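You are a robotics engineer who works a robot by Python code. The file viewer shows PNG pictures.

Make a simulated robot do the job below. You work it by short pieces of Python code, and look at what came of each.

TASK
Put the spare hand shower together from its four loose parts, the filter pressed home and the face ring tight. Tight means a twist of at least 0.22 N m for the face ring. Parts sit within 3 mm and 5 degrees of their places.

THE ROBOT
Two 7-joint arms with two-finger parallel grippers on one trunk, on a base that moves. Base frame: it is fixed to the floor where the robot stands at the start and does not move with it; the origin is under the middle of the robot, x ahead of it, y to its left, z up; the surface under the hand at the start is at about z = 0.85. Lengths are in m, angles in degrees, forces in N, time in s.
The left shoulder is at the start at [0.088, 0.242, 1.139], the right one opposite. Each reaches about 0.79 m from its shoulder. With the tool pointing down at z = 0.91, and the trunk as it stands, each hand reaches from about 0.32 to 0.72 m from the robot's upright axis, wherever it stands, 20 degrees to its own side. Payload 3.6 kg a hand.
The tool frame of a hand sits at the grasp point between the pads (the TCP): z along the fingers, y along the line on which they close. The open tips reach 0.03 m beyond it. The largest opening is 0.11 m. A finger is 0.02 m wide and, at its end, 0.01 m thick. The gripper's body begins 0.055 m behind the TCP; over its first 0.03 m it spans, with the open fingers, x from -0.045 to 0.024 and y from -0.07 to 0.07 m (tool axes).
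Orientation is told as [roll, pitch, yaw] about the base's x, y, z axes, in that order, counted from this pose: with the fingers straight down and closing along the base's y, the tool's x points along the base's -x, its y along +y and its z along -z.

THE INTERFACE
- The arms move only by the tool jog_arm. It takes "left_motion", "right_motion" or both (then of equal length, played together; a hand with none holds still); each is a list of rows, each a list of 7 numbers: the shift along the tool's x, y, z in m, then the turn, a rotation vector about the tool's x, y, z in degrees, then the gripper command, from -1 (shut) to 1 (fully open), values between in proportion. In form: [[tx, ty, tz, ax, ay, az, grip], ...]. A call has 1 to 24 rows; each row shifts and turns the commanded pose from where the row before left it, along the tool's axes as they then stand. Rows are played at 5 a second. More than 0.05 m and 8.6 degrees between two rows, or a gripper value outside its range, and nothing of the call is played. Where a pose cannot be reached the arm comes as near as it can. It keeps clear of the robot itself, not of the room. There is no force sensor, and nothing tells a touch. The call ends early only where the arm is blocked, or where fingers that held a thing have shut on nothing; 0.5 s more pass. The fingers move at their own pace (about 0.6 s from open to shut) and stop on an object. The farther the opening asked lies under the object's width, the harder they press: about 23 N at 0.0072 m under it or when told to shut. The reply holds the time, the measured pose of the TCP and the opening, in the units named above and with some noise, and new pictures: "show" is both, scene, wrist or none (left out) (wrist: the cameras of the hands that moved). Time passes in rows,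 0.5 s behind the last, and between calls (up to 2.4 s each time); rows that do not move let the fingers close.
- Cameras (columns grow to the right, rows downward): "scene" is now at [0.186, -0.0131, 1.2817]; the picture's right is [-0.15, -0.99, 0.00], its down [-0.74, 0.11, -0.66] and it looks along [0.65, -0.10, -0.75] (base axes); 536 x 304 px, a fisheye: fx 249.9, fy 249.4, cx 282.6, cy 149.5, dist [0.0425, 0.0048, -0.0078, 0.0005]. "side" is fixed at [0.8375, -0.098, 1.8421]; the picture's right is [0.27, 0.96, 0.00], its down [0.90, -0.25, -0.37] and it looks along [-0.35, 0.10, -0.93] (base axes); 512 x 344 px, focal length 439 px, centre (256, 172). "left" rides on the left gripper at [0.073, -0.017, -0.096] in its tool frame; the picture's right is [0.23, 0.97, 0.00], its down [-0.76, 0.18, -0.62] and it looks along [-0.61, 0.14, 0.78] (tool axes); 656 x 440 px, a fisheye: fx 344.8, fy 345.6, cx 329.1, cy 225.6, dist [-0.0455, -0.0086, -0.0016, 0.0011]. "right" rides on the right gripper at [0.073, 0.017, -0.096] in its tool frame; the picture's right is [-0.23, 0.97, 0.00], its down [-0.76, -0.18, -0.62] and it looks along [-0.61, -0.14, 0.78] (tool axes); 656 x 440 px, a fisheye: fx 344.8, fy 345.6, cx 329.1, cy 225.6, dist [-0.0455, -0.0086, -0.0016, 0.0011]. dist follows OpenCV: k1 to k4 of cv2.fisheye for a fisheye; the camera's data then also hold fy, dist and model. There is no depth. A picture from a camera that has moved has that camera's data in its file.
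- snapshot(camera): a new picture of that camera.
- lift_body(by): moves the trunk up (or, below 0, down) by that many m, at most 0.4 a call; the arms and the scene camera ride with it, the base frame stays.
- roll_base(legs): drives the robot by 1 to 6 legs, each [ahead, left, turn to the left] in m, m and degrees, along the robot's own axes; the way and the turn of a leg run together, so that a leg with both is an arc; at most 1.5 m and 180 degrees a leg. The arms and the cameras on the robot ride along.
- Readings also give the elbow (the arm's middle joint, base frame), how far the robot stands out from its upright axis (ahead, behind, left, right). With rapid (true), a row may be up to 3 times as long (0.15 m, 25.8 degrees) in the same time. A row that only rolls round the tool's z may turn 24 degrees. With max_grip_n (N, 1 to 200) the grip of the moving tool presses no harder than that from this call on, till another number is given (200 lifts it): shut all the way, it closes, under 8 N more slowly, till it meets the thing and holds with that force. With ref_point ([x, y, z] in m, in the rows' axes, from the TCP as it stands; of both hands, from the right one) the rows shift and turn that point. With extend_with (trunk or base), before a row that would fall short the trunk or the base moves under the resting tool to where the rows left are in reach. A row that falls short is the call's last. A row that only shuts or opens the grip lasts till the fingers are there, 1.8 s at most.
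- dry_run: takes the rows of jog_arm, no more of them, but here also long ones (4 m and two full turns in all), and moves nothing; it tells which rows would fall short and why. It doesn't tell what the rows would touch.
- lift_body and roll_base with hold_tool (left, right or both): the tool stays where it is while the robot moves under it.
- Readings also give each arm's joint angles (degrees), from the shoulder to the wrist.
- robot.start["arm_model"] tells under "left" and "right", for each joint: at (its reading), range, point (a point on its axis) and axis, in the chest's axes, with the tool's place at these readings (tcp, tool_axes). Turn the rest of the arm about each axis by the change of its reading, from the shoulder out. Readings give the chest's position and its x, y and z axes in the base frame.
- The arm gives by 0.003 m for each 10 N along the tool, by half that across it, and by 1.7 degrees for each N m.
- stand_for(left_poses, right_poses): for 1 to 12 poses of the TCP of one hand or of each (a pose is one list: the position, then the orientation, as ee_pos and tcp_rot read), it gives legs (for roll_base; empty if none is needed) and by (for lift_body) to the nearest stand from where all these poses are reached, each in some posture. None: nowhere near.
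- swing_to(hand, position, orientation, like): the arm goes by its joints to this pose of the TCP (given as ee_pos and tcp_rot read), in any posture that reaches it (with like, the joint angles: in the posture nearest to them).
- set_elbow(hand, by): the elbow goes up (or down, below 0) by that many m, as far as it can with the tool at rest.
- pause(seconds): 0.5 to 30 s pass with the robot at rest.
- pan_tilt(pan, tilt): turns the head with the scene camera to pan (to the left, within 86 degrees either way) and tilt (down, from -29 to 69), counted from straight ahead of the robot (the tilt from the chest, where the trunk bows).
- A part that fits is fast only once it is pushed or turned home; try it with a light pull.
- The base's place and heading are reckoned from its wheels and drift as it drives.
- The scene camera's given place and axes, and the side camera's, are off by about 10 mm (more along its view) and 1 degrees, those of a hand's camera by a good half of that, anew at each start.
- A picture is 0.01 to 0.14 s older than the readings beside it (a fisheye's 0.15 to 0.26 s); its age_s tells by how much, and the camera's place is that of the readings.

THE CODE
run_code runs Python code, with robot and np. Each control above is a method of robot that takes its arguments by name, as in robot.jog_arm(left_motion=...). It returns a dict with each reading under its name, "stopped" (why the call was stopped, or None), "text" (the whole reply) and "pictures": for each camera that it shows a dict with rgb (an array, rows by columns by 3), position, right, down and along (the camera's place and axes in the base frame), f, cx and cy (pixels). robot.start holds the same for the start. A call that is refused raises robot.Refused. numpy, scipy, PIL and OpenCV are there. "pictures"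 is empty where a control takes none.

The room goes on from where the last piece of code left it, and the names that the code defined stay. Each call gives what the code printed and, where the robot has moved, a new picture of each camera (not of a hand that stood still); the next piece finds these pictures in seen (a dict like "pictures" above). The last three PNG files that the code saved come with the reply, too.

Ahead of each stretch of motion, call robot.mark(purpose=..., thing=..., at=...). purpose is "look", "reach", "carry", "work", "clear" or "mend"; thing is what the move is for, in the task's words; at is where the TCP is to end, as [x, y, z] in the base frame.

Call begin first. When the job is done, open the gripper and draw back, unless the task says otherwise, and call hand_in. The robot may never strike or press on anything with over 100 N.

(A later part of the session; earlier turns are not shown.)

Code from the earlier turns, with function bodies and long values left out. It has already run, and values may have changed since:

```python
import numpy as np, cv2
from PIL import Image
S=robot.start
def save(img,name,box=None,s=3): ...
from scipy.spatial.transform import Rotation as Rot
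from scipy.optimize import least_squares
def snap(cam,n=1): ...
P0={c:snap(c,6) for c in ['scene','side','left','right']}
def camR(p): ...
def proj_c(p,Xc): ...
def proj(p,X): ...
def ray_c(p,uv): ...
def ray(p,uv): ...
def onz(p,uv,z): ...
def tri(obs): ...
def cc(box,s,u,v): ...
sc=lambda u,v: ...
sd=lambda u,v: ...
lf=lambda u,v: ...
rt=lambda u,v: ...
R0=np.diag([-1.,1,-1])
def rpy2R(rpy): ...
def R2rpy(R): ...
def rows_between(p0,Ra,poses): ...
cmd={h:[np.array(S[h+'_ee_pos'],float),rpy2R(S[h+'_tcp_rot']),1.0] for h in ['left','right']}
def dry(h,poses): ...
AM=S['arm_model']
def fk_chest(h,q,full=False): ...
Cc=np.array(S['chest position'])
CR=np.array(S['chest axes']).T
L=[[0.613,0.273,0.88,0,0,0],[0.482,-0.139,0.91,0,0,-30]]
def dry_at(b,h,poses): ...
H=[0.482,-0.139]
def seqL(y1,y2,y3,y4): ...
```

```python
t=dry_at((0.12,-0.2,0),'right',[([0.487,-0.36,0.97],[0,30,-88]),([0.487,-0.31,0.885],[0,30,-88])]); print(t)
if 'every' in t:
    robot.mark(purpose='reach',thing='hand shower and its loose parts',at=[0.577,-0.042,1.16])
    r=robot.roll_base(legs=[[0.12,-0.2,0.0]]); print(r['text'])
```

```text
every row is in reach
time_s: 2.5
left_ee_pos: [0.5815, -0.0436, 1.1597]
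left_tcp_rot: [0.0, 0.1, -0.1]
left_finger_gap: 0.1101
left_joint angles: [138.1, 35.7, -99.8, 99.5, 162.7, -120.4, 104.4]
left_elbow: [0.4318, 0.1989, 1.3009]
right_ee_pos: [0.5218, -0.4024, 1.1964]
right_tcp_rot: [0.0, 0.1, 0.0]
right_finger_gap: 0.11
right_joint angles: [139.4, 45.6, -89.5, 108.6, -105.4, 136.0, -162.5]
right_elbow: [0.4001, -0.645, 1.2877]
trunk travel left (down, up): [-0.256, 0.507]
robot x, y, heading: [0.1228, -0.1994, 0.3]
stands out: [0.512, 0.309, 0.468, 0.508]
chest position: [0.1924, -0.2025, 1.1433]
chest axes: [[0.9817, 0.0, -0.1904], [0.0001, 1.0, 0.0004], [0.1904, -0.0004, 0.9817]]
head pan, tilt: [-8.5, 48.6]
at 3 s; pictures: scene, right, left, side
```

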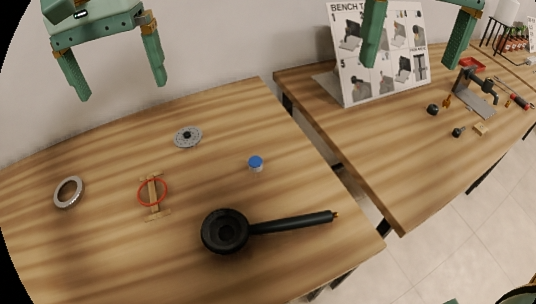

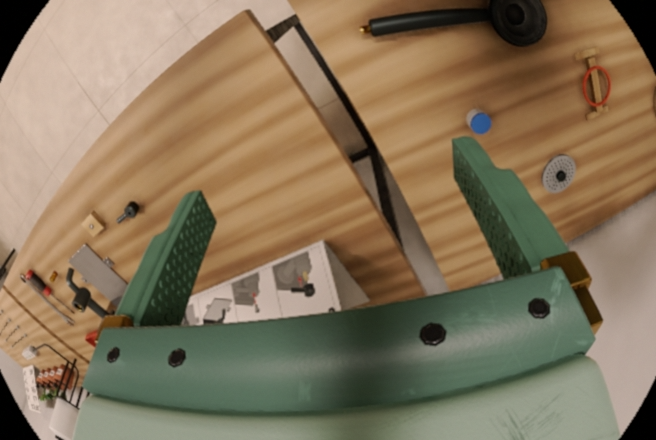

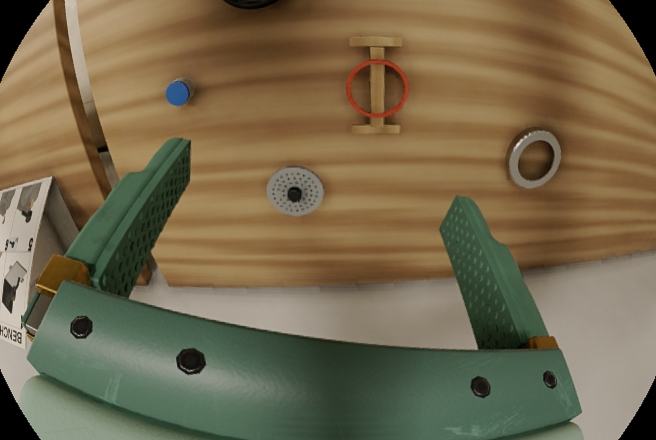

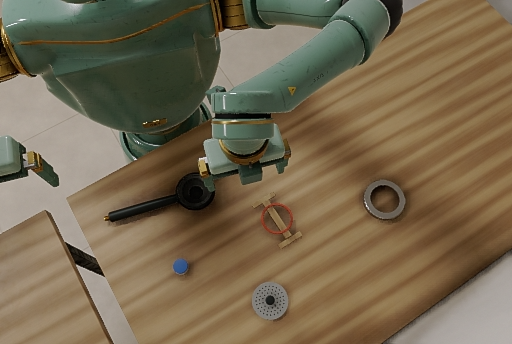

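```python
from scipy.ndimage import map_coordinates, gaussian_filter, gaussian_filter1d
last=r
P1={c:snap(c,8) for c in ['scene','side','left','right']}
XN={}
for h,sy in [('left',-1),('right',1)]:
    Rt=CR@np.array(AM[h]['tool_axes']).T; U,_,Vt=np.linalg.svd(Rt);Rt=U@Vt
    XN[h]=(np.array([0.073,sy*0.017,-0.096]),Rt.T@camR(P0[h]))
    print(XN[h][1].T)
def toolpose(h,p):
    R=camR(p)@XN[h][1].T; return p['position']-R@XN[h][0],R
for h in ['left','right']:
    t,R=toolpose(h,P1[h]); print(t,R2rpy(R))
CAL={c:np.zeros(6) for c in P1}; CAL['base0']=np.zeros(3)
for c in P0: P0[c]['cam']=c;P0[c]['ep']=0;P1[c]['cam']=c;P1[c]['ep']=1
def corr(p,cal=None):
    cal=cal or CAL
    d=cal[p['cam']];R=camR(p);pos=p['position']+R@d[:3];R=R@Rot.from_rotvec(d[3:]).as_matrix()
    if p.get('ep',1)==0 and p['cam']!='side':
        b=cal['base0'];Rz=Rot.from_rotvec([0,0,b[2]]).as_matrix();pos=Rz@pos+[b[0],b[1],0];R=Rz@R
    q=dict(p);q['position']=pos;q['right'],q['down'],q['along']=R.T;return q
def chan(p,kind):
    I=p['rgb'].astype(float);s=I.sum(2)+20
    if kind=='blue': return I[...,2]-I[...,0]
    if kind=='red': return I[...,0]-1.3*I[...,1]
    if kind=='grey': return I[...,2]-0.55*I[...,0]
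    return I.mean(2)
def circ(c,r,a): return np.c_[c[0]+r*np.cos(a),c[1]+r*np.sin(a),np.full(len(a),c[2])]
def edges(p,c,r,kind,sign,w=3,n=48,ang=None,thr=3,mask=None,raw=False):
    q=p if raw else corr(p); a=np.linspace(0,2*np.pi,n,endpoint=False) if ang is None else np.radians(ang)
    uv=proj(q,circ(c,r,a));t=proj(q,circ(c,r,a+0.01))-uv;t/=np.linalg.norm(t,axis=1)[:,None]
    nn=np.c_[t[:,1],-t[:,0]];o=proj(q,circ(c,r*1.02,a))-uv;nn*=np.sign((nn*o).sum(1))[:,None]
    I=chan(p,kind);s=np.arange(-w-2,w+2.01,0.1);out=[]
    for k in range(len(a)):
        pts=uv[k]+s[:,None]*nn[k]
        if pts.min()<1 or pts[:,0].max()>I.shape[1]-2 or pts[:,1].max()>I.shape[0]-2: continue
        if mask is not None and mask[np.round(pts[:,1]).astype(int),np.round(pts[:,0]).astype(int)].any(): continue
        v=map_coordinates(I,[pts[:,1],pts[:,0]],order=1)
        g=gaussian_filter1d(v,12) if sign==0 else sign*gaussian_filter1d(v,6,order=1)*10
        j=20+np.argmax(g[20:-20])
        if j in (20,len(s)-21) or g[j]<thr: continue
        out.append(pts[j])
    return np.array(out).reshape(-1,2)
def green(p):
    I=p['rgb'];m=((I[...,1]>I[...,0]*1.15+3)&(I[...,1]>I[...,2]+3)).astype(np.uint8)
    m=cv2.morphologyEx(m,cv2.MORPH_OPEN,np.ones((3,3),np.uint8))
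    return cv2.dilate(m,np.ones((3,3),np.uint8))>0
def cres(q,uv,c,r):
    X=onz(q,uv,c[2]);a=np.arctan2(X[:,1]-c[1],X[:,0]-c[0])
    u=proj(q,circ(c,r,a));t=proj(q,circ(c,r,a+0.002))-u;t/=np.linalg.norm(t,axis=1)[:,None]
    return (uv-u)[:,0]*t[:,1]-(uv-u)[:,1]*t[:,0]
def fit1(p,uv0,z,r,kind,sign,w=3,**kw):
    q=corr(p);c=onz(q,uv0,z)[0];m=green(p)
    for ww in (w,2,1.5):
        e=edges(p,c,r,kind,sign,ww,mask=m,**kw)
        s=least_squares(lambda x:cres(q,e,[x[0],x[1],z],x[2]),[c[0],c[1],r],loss='soft_l1',f_scale=0.3,x_scale=1e-3)
        c=np.array([s.x[0],s.x[1],z]);r=s.x[2]
    return c,r,e,np.std(s.fun)
OBS=[]
spec={'filter':(0.875,0.016,'blue',-1,[(P0['scene'],(327.2,116.5)),(P0['side'],(180,265.6)),(P0['left'],(69,159)),(P0['right'],(357.5,214.5)),(P1['scene'],(255,161)),(P1['left'],(177,93)),(P1['right'],(480,123))]),
'oring':(0.87,0.033,'red',0,[(P0['scene'],(238.6,141)),(P0['side'],(276.5,218)),(P0['left'],(200.5,146.5)),(P1['scene'],(152,191)),(P1['left'],(377,88)),(P1['right'],(596,86))]),
'plate':(0.852,0.04,'grey',-1,[(P0['scene'],(259.5,99.5)),(P0['side'],(269.6,300.3)),(P0['right'],(458,244.5)),(P1['scene'],(187.5,136.5)),(P1['left'],(295,191)),(P1['right'],(559,173.5))]),
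'ringin':(0.868,0.033,'grey',1,[(P0['scene'],(142,146)),(P0['side'],(384.8,198.5)),(P0['left'],(384.5,197.3)),(P0['right'],(607.5,157.5)),(P1['scene'],(67,190.5)),(P1['left'],(536,160))])}
for n,(z,rr,kind,sg,vs) in spec.items():
    for p,uv in vs:
        c,r_,e,sd_=fit1(p,uv,z,rr,kind,sg); print(n,p['cam'],p['ep'],c,round(r_,4),len(e),round(sd_,2)); OBS.append((n,p,e))
```

```text
[[ 0.2279  0.9737  0.0004]
 [-0.7618  0.1786 -0.6227]
 [-0.6064  0.1416  0.7825]]
[[-0.2276  0.9737 -0.0017]
 [-0.7624 -0.1793 -0.6217]
 [-0.6057 -0.1402  0.7832]]
[ 0.5819 -0.0445  1.161 ] [ 0.0369  0.0521 -0.067 ]
[ 0.5228 -0.4026  1.1974] [-0.1172  0.0665 -0.0253]
filter scene 0 [ 0.6321 -0.1927  0.875 ] 0.0151 48 0.13
filter side 0 [ 0.6361 -0.2151  0.875 ] 0.0158 48 0.07
filter left 0 [ 0.6445 -0.2182  0.875 ] 0.0163 48 0.21
filter right 0 [ 0.638  -0.2125  0.875 ] 0.0157 48 0.09
filter scene 1 [ 0.6419 -0.2059  0.875 ] 0.0151 48 0.13
filter left 1 [ 0.6475 -0.2188  0.875 ] 0.0161 48 0.14
filter right 1 [ 0.6458 -0.217   0.875 ] 0.0158 48 0.12
oring scene 0 [0.5863 0.0289 0.87  ] 0.0315 48 0.11
oring side 0 [0.588  0.0196 0.87  ] 0.0335 48 0.17
oring left 0 [0.5966 0.018  0.87  ] 0.0336 36 0.12
oring scene 1 [0.5956 0.0175 0.87  ] 0.0319 48 0.1
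oring left 1 [0.6003 0.0168 0.87  ] 0.0337 48 0.08
oring right 1 [0.5994 0.0135 0.87  ] 0.0328 48 0.13
plate scene 0 [ 0.7592 -0.032   0.852 ] 0.038 48 0.17
plate side 0 [ 0.7561 -0.045   0.852 ] 0.0397 48 0.12
plate right 0 [ 0.7655 -0.0442  0.852 ] 0.0395 48 0.27
plate scene 1 [ 0.7666 -0.0397  0.852 ] 0.0382 48 0.21
plate left 1 [ 0.775  -0.0493  0.852 ] 0.0404 48 0.26
plate right 1 [ 0.7706 -0.0448  0.852 ] 0.0394 48 0.22
ringin scene 0 [0.6097 0.2747 0.868 ] 0.0319 48 0.12
ringin side 0 [0.6091 0.2757 0.868 ] 0.0338 48 0.11
ringin left 0 [0.6213 0.2749 0.868 ] 0.0341 48 0.16
ringin right 0 [0.6166 0.2726 0.868 ] 0.0327 48 0.09
ringin scene 1 [0.6179 0.2675 0.868 ] 0.0324 48 0.11
ringin left 1 [0.6244 0.2754 0.868 ] 0.0341 48 0.13
at 3 s; pictures: none, as the robot has not moved
```

```python
OBJ={'filter':np.array([0.645,-0.216,0.875,0.016]),'oring':np.array([0.598,0.017,0.87,0.0335]),'plate':np.array([0.77,-0.046,0.852,0.04]),'ringin':np.array([0.62,0.274,0.868,0.034])}
SIG={'scene':[.008,.008,.015,.015,.015,.015],'side':[.008,.008,.015,.015,.015,.015],'left':[.004,.004,.007,.008,.008,.008],'right':[.004,.004,.007,.008,.008,.008],'base0':[.004,.004,.006]}
EXTRA=[]
def BA(verbose=True):
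    global CAL
    ck=list(SIG);ok=[k for k in OBJ if any(o[0]==k for o in OBS)]
    def un(x):
        cal={};i=0
        for k in ck: n=len(SIG[k]);cal[k]=x[i:i+n];i+=n
        ob={}
        for k in ok: ob[k]=x[i:i+4];i+=4
        return cal,ob
    def f(x,rep=False):
        cal,ob=un(x);res=[cal[k]/np.array(SIG[k]) for k in ck];qs={}
        for n,p,e in OBS:
            if id(p) not in qs: qs[id(p)]=corr(p,cal)
            d=cres(qs[id(p)],e,ob[n][:3],ob[n][3])
            if rep: print('  ',n,p['cam'],p.get('tag',p['ep']),len(e),round(float(np.sqrt(np.mean(d**2))),2),end=';')
            d=np.sign(d)*np.sqrt(2*0.25*(np.sqrt(1+d*d/0.25)-1))
            res.append(d/0.9)
        for g in EXTRA: res.append(np.atleast_1d(g(cal,ob)))
        return np.concatenate(res)
    x0=np.concatenate([CAL[k] for k in ck]+[OBJ[k] for k in ok])
    s=least_squares(f,x0,x_scale=1e-3,diff_step=None,max_nfev=25)
    cov=np.linalg.inv(s.jac.T@s.jac);sc_,so=un(np.sqrt(np.diag(cov)))
    cal,ob=un(s.x);CAL=cal;OBJ.update(ob)
    if verbose: f(s.x,True);print()
    for k in ck: print(k,cal[k],'+-',sc_[k])
    for k in ok: print(k,ob[k],'+-',so[k])
BA()
def rect(p,c,z,half=0.06,n=720,gam=0.6,raw=False):
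    q=p if raw else corr(p);g=np.linspace(half,-half,n);X,Y=np.meshgrid(c[0]+g,c[1]+g,indexing='ij')
    uv=proj(q,np.c_[X.ravel(),Y.ravel(),np.full(X.size,z)]).reshape(n,n,2).astype(np.float32)
    im=cv2.remap(p['rgb'].astype(np.float32),uv[...,0],uv[...,1],cv2.INTER_CUBIC)
    return (255*(np.clip(im,0,255)/255)**gam).astype(np.uint8)
C=lambda o:(corr(o[0]),o[1])
print('head rim',tri([C(o) for o in [sc(748,585),sd(315,212),lf(457,223),rt(570,195)]]))
print('tip',tri([C(o) for o in [sc(1330,527),(P0['side'],cc((80,140),4,97,314)),lf(62,266),rt(110,294)]]))
Hc=tri([C(o) for o in [sc(748,585),sd(315,212),lf(457,223),rt(570,195)]])[0]
ims=[rect(p,Hc,Hc[2],0.07,500) for p in [P0['scene'],P0['side'],P0['left'],P0['right'],P1['scene'],P1['right']]]
save(np.vstack([np.hstack(ims[:3]),np.hstack(ims[3:])]),'a.png',None,1)
ims=[rect(p,[0.49,-0.28],0.875,0.1,500) for p in [P0['scene'],P0['side'],P0['left'],P0['right'],P1['scene'],P1['right']]]
save(np.vstack([np.hstack(ims[:3]),np.hstack(ims[3:])]),'b.png',None,1)
```

```text
filter scene 0 48 0.15;   filter side 0 48 0.14;   filter left 0 48 0.24;   filter right 0 48 0.17;   filter scene 1 48 0.15;   filter left 1 48 0.15;   filter right 1 48 0.23;   oring scene 0 48 0.17;   oring side 0 48 0.17;   oring left 0 36 0.16;   oring scene 1 48 0.12;   oring left 1 48 0.16;   oring right 1 48 0.18;   plate scene 0 48 0.17;   plate side 0 48 0.15;   plate right 0 48 0.29;   plate scene 1 48 0.22;   plate left 1 48 0.3;   plate right 1 48 0.22;   ringin scene 0 48 0.25;   ringin side 0 48 0.14;   ringin left 0 48 0.18;   ringin right 0 48 0.28;   ringin scene 1 48 0.16;   ringin left 1 48 0.17;
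scene [ 0.0049 -0.0025 -0.0189  0.0039  0.0115  0.0007] +- [0.0031 0.0034 0.0045 0.0038 0.0042 0.004 ]
side [-0.003   0.0047 -0.0003 -0.0095  0.0068  0.0005] +- [0.0057 0.0067 0.0073 0.0074 0.0057 0.0049]
left [ 0.0024 -0.0007  0.0064  0.0031  0.0016 -0.0031] +- [0.0031 0.0029 0.0046 0.0044 0.0033 0.0038]
right [-0.0004  0.0003 -0.0033 -0.0072 -0.0008 -0.0043] +- [0.0032 0.0028 0.0045 0.0035 0.0043 0.0041]
base0 [ 0.003  -0.0009 -0.0005] +- [0.0016 0.0023 0.0011]
filter [ 0.6495 -0.2153  0.8701  0.0161] +- [0.0043 0.0029 0.0063 0.0002]
oring [0.6019 0.0198 0.8637 0.0336] +- [0.0042 0.0038 0.0065 0.0004]
plate [ 0.7706 -0.046   0.8553  0.0395] +- [0.0052 0.0036 0.0066 0.0004]
ringin [0.6239 0.2761 0.8645 0.0337] +- [0.0048 0.006  0.0067 0.0004]
head rim (array([ 0.4912, -0.1447,  0.8816]), [array([0.6, 0.5]), array([ 0.3, -0.1]), array([-0.1,  0.4]), array([0.4, 0.5])])
tip (array([ 0.4968, -0.3605,  0.8658]), [array([ 0.3, -0.3]), array([0. , 0.1]), array([ 0.4, -0.9]), array([0.4, 0.7])])
at 3 s; pictures: a.png, b.png
```

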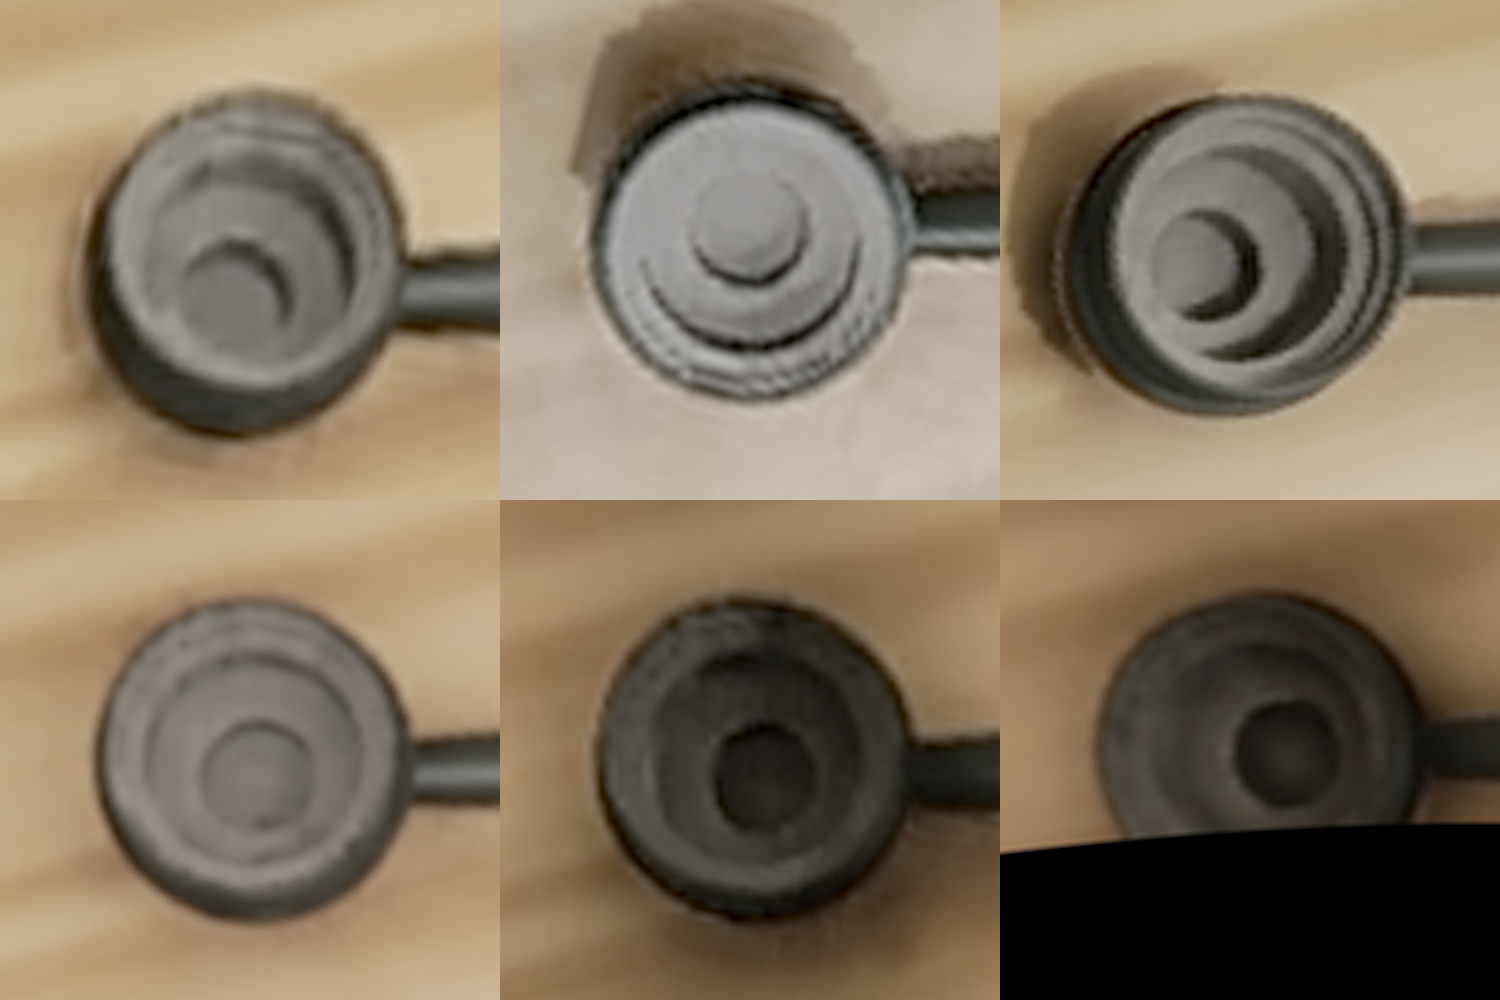

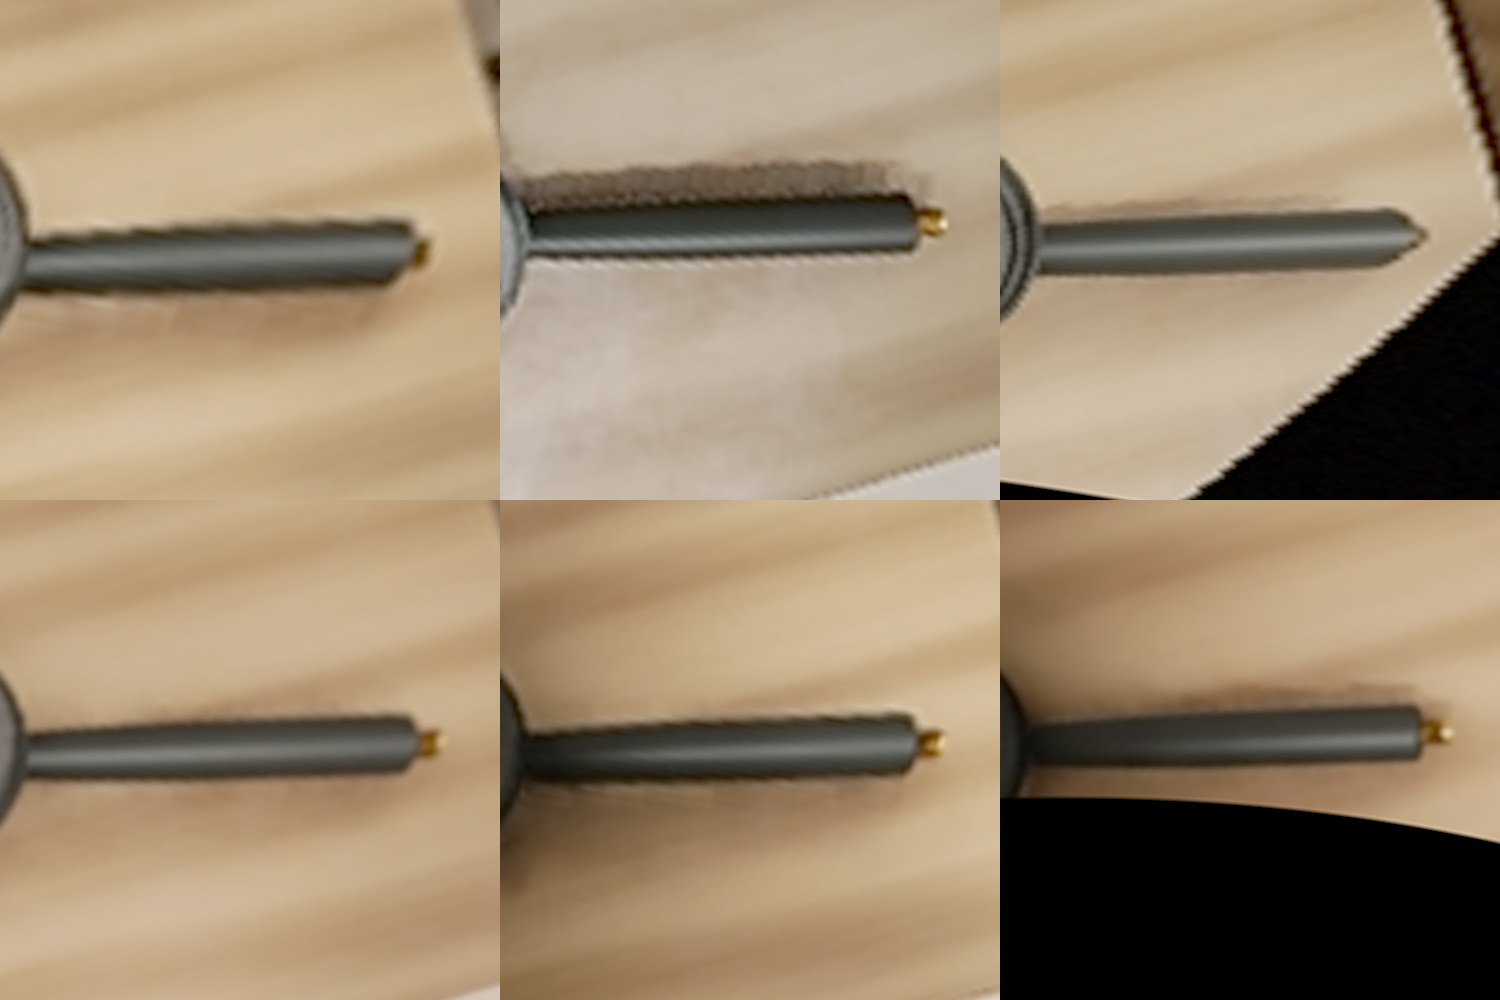

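```python
def gam(I,g=0.7): return 255*(np.clip(I,0,255)/255)**g
def crop(p,box,s,g=0.7):
    im=Image.fromarray(gam(p['rgb'],g).astype(np.uint8)).crop(box);return np.array(im.resize((int(im.width*s),int(im.height*s)),Image.BICUBIC))
save(np.hstack([crop(P1['left'],(140,125,210,205),10),crop(P1['left'],(425,185,495,265),10)]),'a.png',None,1)
save(np.hstack([crop(P1['right'],(160,180,230,260),10),crop(P1['right'],(440,125,510,205),10)]),'b.png',None,1)
save(np.hstack([crop(P1['scene'],(30,0,180,110),6),crop(P1['scene'],(350,0,490,110),6)]),'c.png',None,1)
def blob(p,uv,R):
    I=p['rgb'][...,1];u,v=map(int,uv);sub=I[v-R:v+R+1,u-R:u+R+1]
    bg=np.median(np.r_[sub[0],sub[-1],sub[:,0],sub[:,-1]]);lo=np.percentile(sub,5)
    big=cv2.resize(sub,None,fx=8,fy=8,interpolation=cv2.INTER_CUBIC);m=(big<(bg+lo)/2).astype(np.uint8)
    cs,_=cv2.findContours(m,cv2.RETR_EXTERNAL,cv2.CHAIN_APPROX_NONE);c=max(cs,key=cv2.contourArea);M=cv2.moments(cv2.convexHull(c))
    return np.array([u-R+(M['m10']/M['m00']+.5)/8-.5,v-R+(M['m01']/M['m00']+.5)/8-.5])
SCR={'left':[blob(P1['left'],u,R) for u,R in [((81,326),16),((191,361),19),((481,386),14),((550,379),12)]],'right':[blob(P1['right'],u,R) for u,R in [((113,354),12),((177,357),14),((432,334),17),((539,308),15)]]}
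print(SCR)
```

```text
{'left': [array([ 81.0074, 326.8062]), array([190.5159, 360.7867]), array([480.0691, 386.6061]), array([549.3502, 379.3209])], 'right': [array([113.0646, 354.4338]), array([176.5853, 357.3054]), array([432.0646, 333.5579]), array([538.4923, 307.7481])]}
at 3 s; pictures: a.png, b.png, c.png
```

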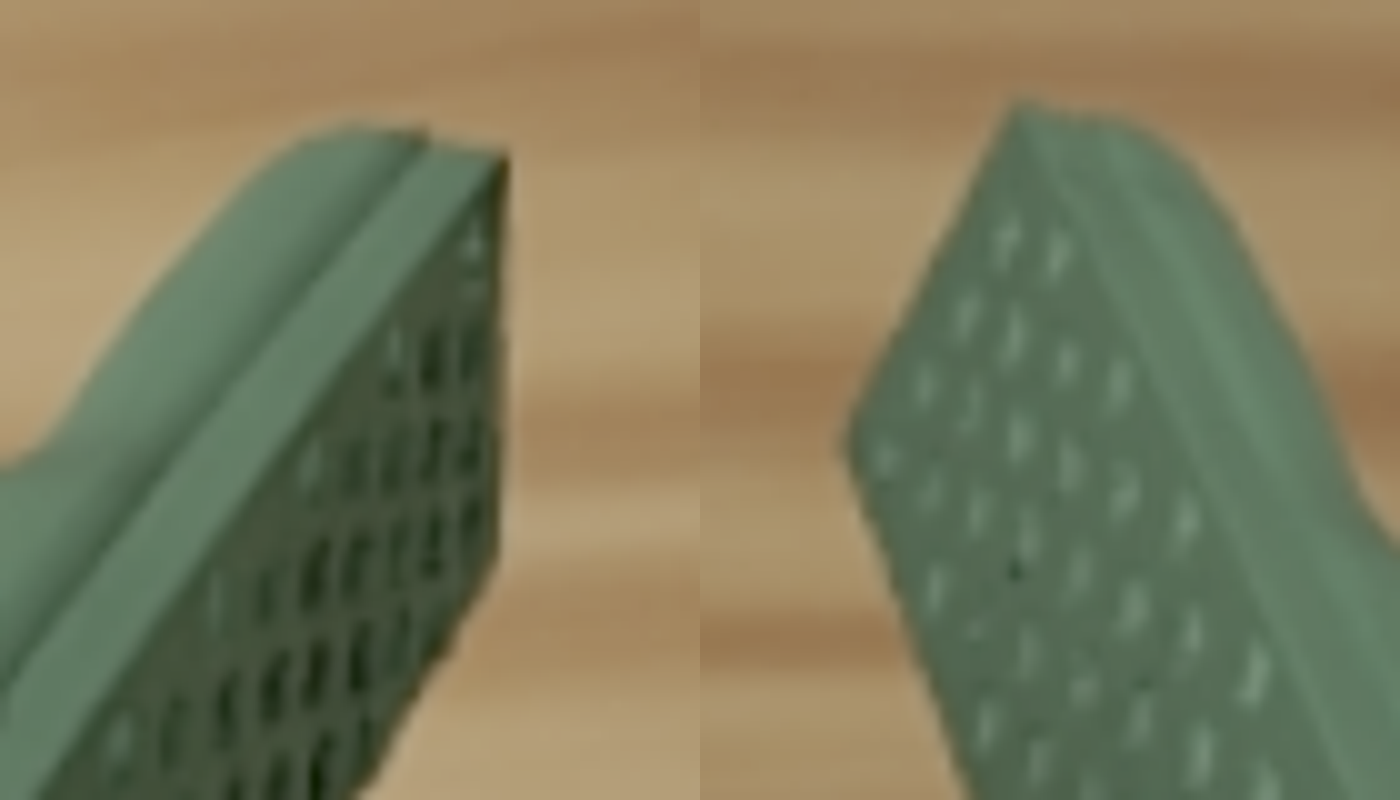

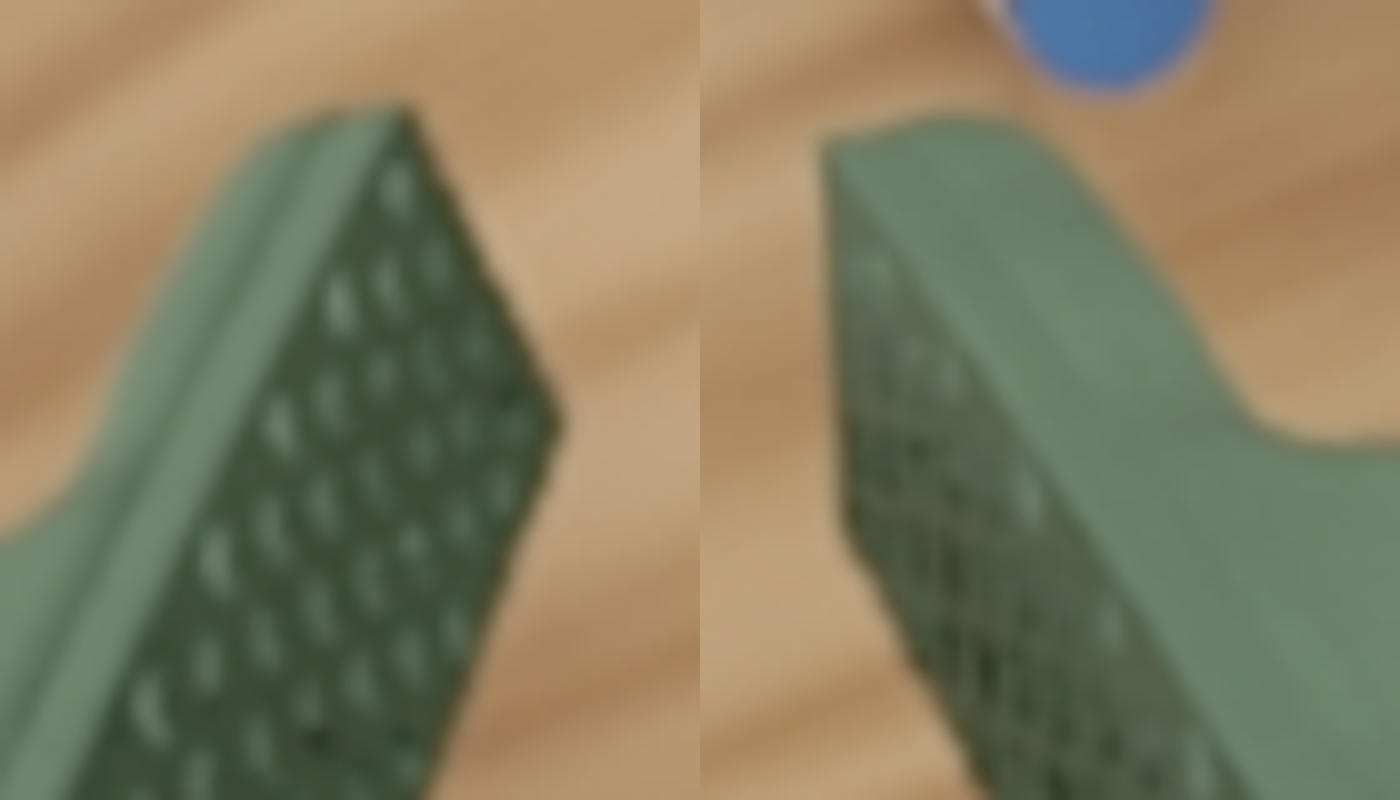

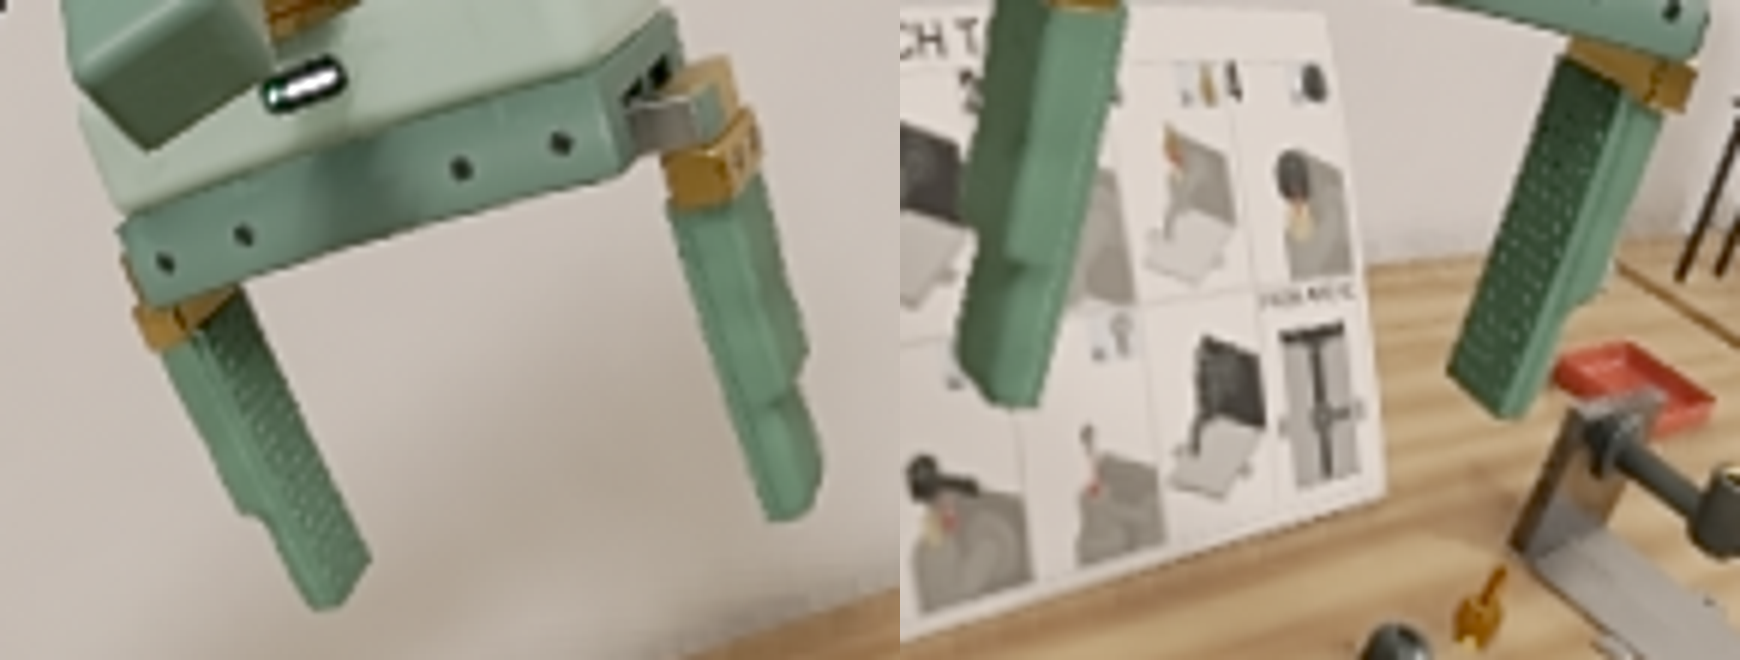

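```python
PAD={'left':np.array([cc((140,125),10,511,152),cc((140,125),10,499,565),cc((425,185),10,319,95),cc((425,185),10,143,442)]),
'right':np.array([cc((160,180),10,406,100),cc((160,180),10,567,425),cc((440,125),10,120,140),cc((440,125),10,143,532)])}
SCS=np.array([cc((30,0),6,*u) for u in [(561,143),(461,168),(244,236),(166,263)]])
SIG['grip']=[0.001,0.0005,0.01,0.01,0.01,0.01,0.0005];CAL['grip']=np.zeros(7)
G0=np.array([0.01,0.03,0.018,-0.062,0.045,0.025,0.055])
def gpts(g):
    w,zt,sx,sz,y1,y2,hy=g
    return np.array([[w,-hy,zt],[-w,-hy,zt],[w,hy,zt],[-w,hy,zt]]),np.array([[sx,-y1,sz],[sx,-y2,sz],[sx,y2,sz],[sx,y1,sz]])
TP1={h:toolpose(h,P1[h]) for h in ['left','right']}
def gres(cal,ob):
    pad,scr=gpts(G0+cal['grip']);res=[]
    for h in ['left','right']:
        t,R=TP1[h];q=corr(P1[h],cal)
        res+= [(proj(q,pad@R.T+t)-PAD[h]).ravel()/0.5,(proj(q,scr@R.T+t)-np.array(SCR[h])).ravel()/0.5]
    q=corr(P1['scene'],cal);t,R=TP1['left']
    res+=[(proj(q,scr@R.T+t)-SCS).ravel()/0.6,(proj(q,pad[3]@R.T+t)-cc((30,0),6,372,558)).ravel()/0.7]
    t,R=TP1['right'];res+=[(proj(q,pad[1]@R.T+t)-cc((350,0),6,548,376)).ravel()/0.7]
    return np.concatenate(res)
EXTRA[:]=[gres]
BA(False);print(np.round(gres(CAL,OBJ),1))
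print('head rim',tri([C(o) for o in [sc(748,585),sd(315,212),lf(457,223),rt(570,195)]]))
print('tip',tri([C(o) for o in [sc(1330,527),(P0['side'],cc((80,140),4,97,314)),lf(62,266),rt(110,294)]]))
```

```text
scene [ 0.001  -0.0018 -0.0153  0.0032  0.0142  0.0001] +- [0.001  0.001  0.0009 0.0025 0.0019 0.0012]
side [-0.0031  0.0056  0.0084 -0.0095  0.0067 -0.0007] +- [0.0053 0.0065 0.0024 0.0067 0.0052 0.0023]
left [ 0.0015 -0.0039  0.0092 -0.0002  0.004  -0.0029] +- [0.0002 0.0005 0.0009 0.0028 0.0012 0.001 ]
right [ 0.0015 -0.002   0.0009 -0.0073  0.0021 -0.0041] +- [0.0002 0.0005 0.001  0.0024 0.001  0.0008]
base0 [ 0.004  -0.0028 -0.0004] +- [0.0005 0.0008 0.0011]
grip [-0.0004 -0.0001  0.0049 -0.0015  0.0004 -0.0001  0.0005] +- [0.0001 0.0005 0.0004 0.0008 0.0004 0.0002 0.0003]
filter [ 0.6491 -0.2137  0.8693  0.0159] +- [0.0011 0.0003 0.0014 0.0001]
oring [0.6015 0.0194 0.8634 0.0333] +- [0.001  0.0005 0.0014 0.0001]
plate [ 0.769  -0.0456  0.8551  0.0391] +- [0.0014 0.0005 0.0015 0.0002]
ringin [0.6232 0.2736 0.8644 0.0334] +- [0.0011 0.0012 0.0016 0.0002]
[-0.2 -0.1  0.2 -0.3  0.3  1.1  0.2  0.4 -0.3 -0.1 -0.   0.1 -0.2 -0.2 -0.  -0.3 -0.1 -0.4  0.5  0.1  0.2 -0.5 -1.1 -0.5 -0.2  0.3  0.1  0.3  0.3  0.2 -0.5
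 -0.3 -0.5  0.2 -0.4  0.5 -0.2 -0.2 -0.3 -0.2 -0.2 -0.3 -1.4 -0.5]
head rim (array([ 0.492 , -0.1438,  0.8806]), [array([0.7, 0.5]), array([ 0.3, -0.1]), array([-0.2,  0.5]), array([0.6, 0.4])])
tip (array([ 0.4979, -0.3581,  0.8646]), [array([ 0. , -0.1]), array([0.1, 0.2]), array([ 0.1, -0.9]), array([0.3, 0.6])])
at 3 s; pictures: none, as the robot has not moved
```

```python
from scipy.spatial.transform import Slerp
def gval(gap): return float(np.clip(2*gap/0.11-1,-1,1))
def sync(h):
    p=robot.snapshot(camera=h)['pictures'][h]; return toolpose(h,p)
for h in ['left','right']:
    t,R=sync(h);cmd[h][0]=t;cmd[h][1]=R
def plan(h,pos,rpy=None,g=None,via=(),n=None,v=0.04,w=8.0,ease=True,rot_span=(0,1),g_span=(0,1)):
    p0,Ra,g0=cmd[h];Rb=Ra if rpy is None else (rpy2R(rpy) if np.ndim(rpy)==1 else rpy);g=g0 if g is None else g
    cp=np.array([p0,*via,pos],float);u=np.linspace(0,1,400)
    from math import comb
    m=len(cp)-1;B=sum(comb(m,i)*((1-u)**(m-i)*u**i)[:,None]*cp[i] for i in range(m+1))
    L=np.r_[0,np.cumsum(np.linalg.norm(np.diff(B,axis=0),axis=1))];rv=Rot.from_matrix(Ra.T@Rb).as_rotvec()
    def make(n):
        wt=np.ones(n)
        if ease and n>=4: wt[0]=0.5;wt[-1]=0.4;wt[-2]=0.8
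        s=np.cumsum(wt)/wt.sum();out=[]
        for x in s:
            p=np.array([np.interp(x*L[-1],L,B[:,k]) for k in range(3)]) if L[-1]>1e-9 else p0.copy()
            fr=np.clip((x-rot_span[0])/(rot_span[1]-rot_span[0]),0,1);fg=np.clip((x-g_span[0])/(g_span[1]-g_span[0]),0,1)
            out.append((p,Ra@Rot.from_rotvec(rv*fr).as_matrix(),g0+(g-g0)*fg))
        return out
    if n: return make(n)
    for n in range(1,60):
        o=make(n);rw=np.array(rows_between(p0,Ra,o))
        if np.linalg.norm(rw[:,:3],axis=1).max()<=v and np.linalg.norm(rw[:,3:6],axis=1).max()<=w: return o
def play(show=None,check=False,**kw):
    global last
    plans={h:kw.pop(h) for h in ['left','right'] if h in kw}
    a={h+'_motion':rows_between(cmd[h][0],cmd[h][1],o) for h,o in plans.items()}
    if check:
        t=robot.dry_run(**a)['text']
        if 'every row is in reach' not in t or 'short' in t: raise Exception(t)
    last=robot.jog_arm(**a,**kw)
    for h,o in plans.items():
        cmd[h]=[o[-1][0].copy(),o[-1][1].copy(),o[-1][2]];t,R=sync(h)
        print(h,'t',last['time_s'],'at',t,R2rpy(R).round(2),'err mm',((t-cmd[h][0])*1e3).round(1),'deg',Rot.from_matrix(R@cmd[h][1].T).as_rotvec(degrees=True).round(2),'gap',last[h+'_finger_gap'],'q',last[h+'_joint angles'],'read',last[h+'_ee_pos'])
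    if last['stopped']: print('STOPPED',last['text'])
    return last
robot.mark(purpose='reach',thing='filter (left hand) and the hand shower\'s handle (right hand)',at=[0.649,-0.214,0.891])
pr=plan('right',[0.4978,-0.345,0.945],[0,40,-88.4],gval(0.055),w=8.4)
pl=plan('left',[0.649,-0.2137,0.945],[0,0,-30],gval(0.055),via=[[0.645,-0.2,1.05]],n=len(pr))
play(left=pl,right=pr,check=True)
VIEWS={}
def take(tag,cams=('left',),n=8):
    o={}
    for c in cams:
        p=snap(c,n);p['cam']=c;p['ep']=1;p['tag']=tag;o[c]=p
    VIEWS[tag]=o;return o
P2=take('2',['left','right','scene','side'])
```

```text
left t 6.0 at [ 0.6495 -0.213   0.9437] [ -0.17  -0.16 -30.1 ] err mm [ 0.5  0.7 -1.3] deg [-0.23 -0.06 -0.1 ] gap 0.0537 q [102.4, 7.3, -93.3, 78.0, 125.5, -105.4, 73.9] read [0.6483, -0.2121, 0.9443]
right t 6.0 at [ 0.4961 -0.3448  0.9448] [ -0.12  40.09 -88.3 ] err mm [-1.7  0.2 -0.2] deg [0.09 0.1  0.18] gap 0.0566 q [77.5, 66.3, -74.7, 133.4, -99.0, 65.9, -49.8] read [0.4965, -0.3448, 0.9447]
at 6 s; pictures: scene, right, left, side
```

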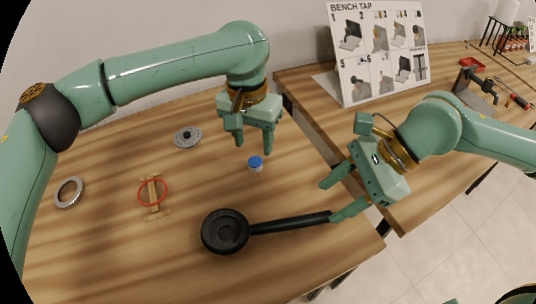

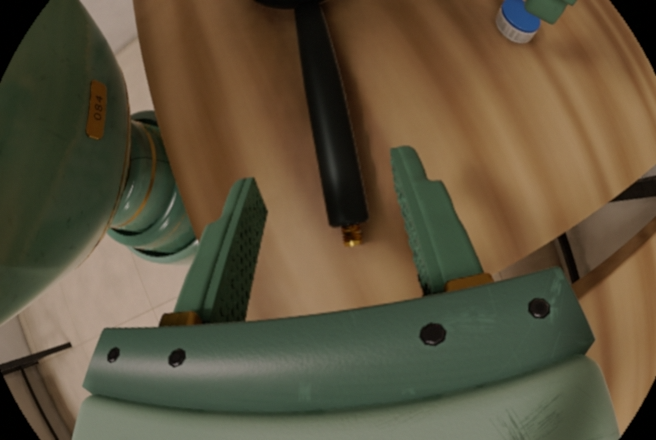

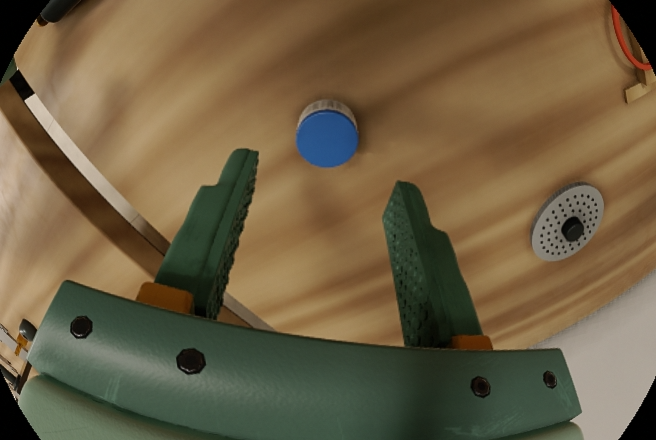

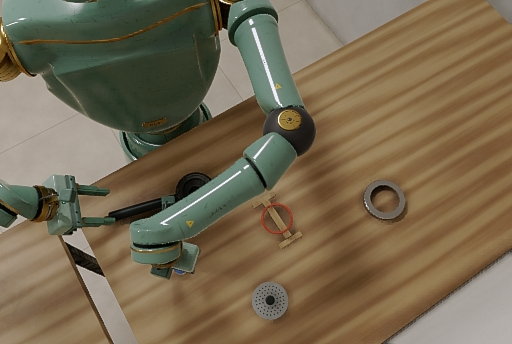

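```python
print(last['text'])
for h in ['left','right']:
    P,RR=fk_chest(h,last[h+'_joint angles']);Cr=np.array(last['chest axes']).T;print(Cr@P+last['chest position'],R2rpy(Cr@RR))
print(P1['scene']['position'],P2['scene']['position'],P1['scene']['along'],P2['scene']['along'])
KIND={'filter':('blue',-1),'oring':('red',0),'plate':('grey',-1),'ringin':('grey',1)}
def addobs(n,p,add=True,**kw):
    o=OBJ[n];c,r_,e,sd_=fit1(p,proj(corr(p),o[:3])[0],o[2],o[3],*KIND[n],**kw);print(n,p['cam'],c,round(r_,4),len(e),round(sd_,2),'was',o)
    if add: OBS.append((n,p,e))
addobs('filter',P2['left'],w=5);addobs('plate',P2['left'],w=5)
def overlay(p,box,s,circles=(),pts=(),g=0.7,raw=False):
    im=crop(p,box,s,g).copy();q=p if raw else corr(p);cols=[(255,0,0),(0,255,0),(0,120,255),(255,255,0),(255,0,255),(0,255,255),(255,255,255)]
    for i,(c,r_) in enumerate(circles):
        uv=(proj(q,circ(c,r_,np.linspace(0,2*np.pi,48,endpoint=False)))-box[:2]+0.5)*s
        for u in uv: cv2.circle(im,(int(u[0]),int(u[1])),1,cols[i%7],-1)
    for X in pts:
        u=(proj(q,X)[0]-box[:2]+0.5)*s;cv2.circle(im,(int(u[0]),int(u[1])),3,(255,255,0),-1)
    return im
F=OBJ['filter']
save(np.hstack([overlay(P2['left'],(285,90,375,180),8,[(F[:3],F[3]),([F[0],F[1],0.85],0.015)]),overlay(P2['right'],(485,0,545,60),12,[(F[:3],F[3]),([F[0],F[1],0.85],0.015)])]),'a.png',None,1)
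save(np.hstack([rect(p,[0.495,-0.3],0.8646,0.075,500) for p in [P2['right'],P1['scene'],P0['side']]]),'b.png',None,1)
save(overlay(P2['left'],(520,170,620,270),10,[(OBJ['plate'][:3],OBJ['plate'][3])]),'c.png',None,1)
```

```text
time_s: 6.0
left_ee_pos: [0.6483, -0.2121, 0.9443]
left_tcp_rot: [-0.2, -0.1, -30.0]
left_finger_gap: 0.0537
left_joint angles: [102.4, 7.3, -93.3, 78.0, 125.5, -105.4, 73.9]
left_elbow: [0.5236, 0.0481, 1.1487]
right_ee_pos: [0.4965, -0.3448, 0.9447]
right_tcp_rot: [0.0, 40.2, -88.3]
right_finger_gap: 0.0566
right_joint angles: [77.5, 66.3, -74.7, 133.4, -99.0, 65.9, -49.8]
right_elbow: [0.3535, -0.7187, 1.0852]
left joints allow a turn about the tool's z of: [270.0, -130.0]
right joints allow a turn about the tool's z of: [220.0, -120.0]
trunk travel left (down, up): [-0.256, 0.507]
robot x, y, heading: [0.1227, -0.1991, 0.3]
stands out: [0.578, 0.309, 0.314, 0.582]
chest position: [0.1946, -0.2027, 1.1434]
chest axes: [[0.9819, 0.0, -0.1894], [0.0, 1.0, 0.0001], [0.1894, -0.0001, 0.9819]]
head pan, tilt: [-8.5, 48.6]
[ 0.6497 -0.2127  0.9439] [ -0.1983  -0.0876 -29.9933]
[ 0.4965 -0.3455  0.9453] [ -0.0107  40.2246 -88.3188]
[ 0.311  -0.2153  1.2817] [ 0.3102 -0.2147  1.2825] [ 0.6533 -0.0974 -0.7508] [ 0.6534 -0.0976 -0.7507]
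filter left [ 0.6497 -0.2126  0.8693] 0.016 48 0.27 was [ 0.6491 -0.2137  0.8693  0.0159]
plate left [ 0.7697 -0.0441  0.8551] 0.0391 48 0.13 was [ 0.769  -0.0456  0.8551  0.0391]
at 6 s; pictures: a.png, b.png, c.png
```

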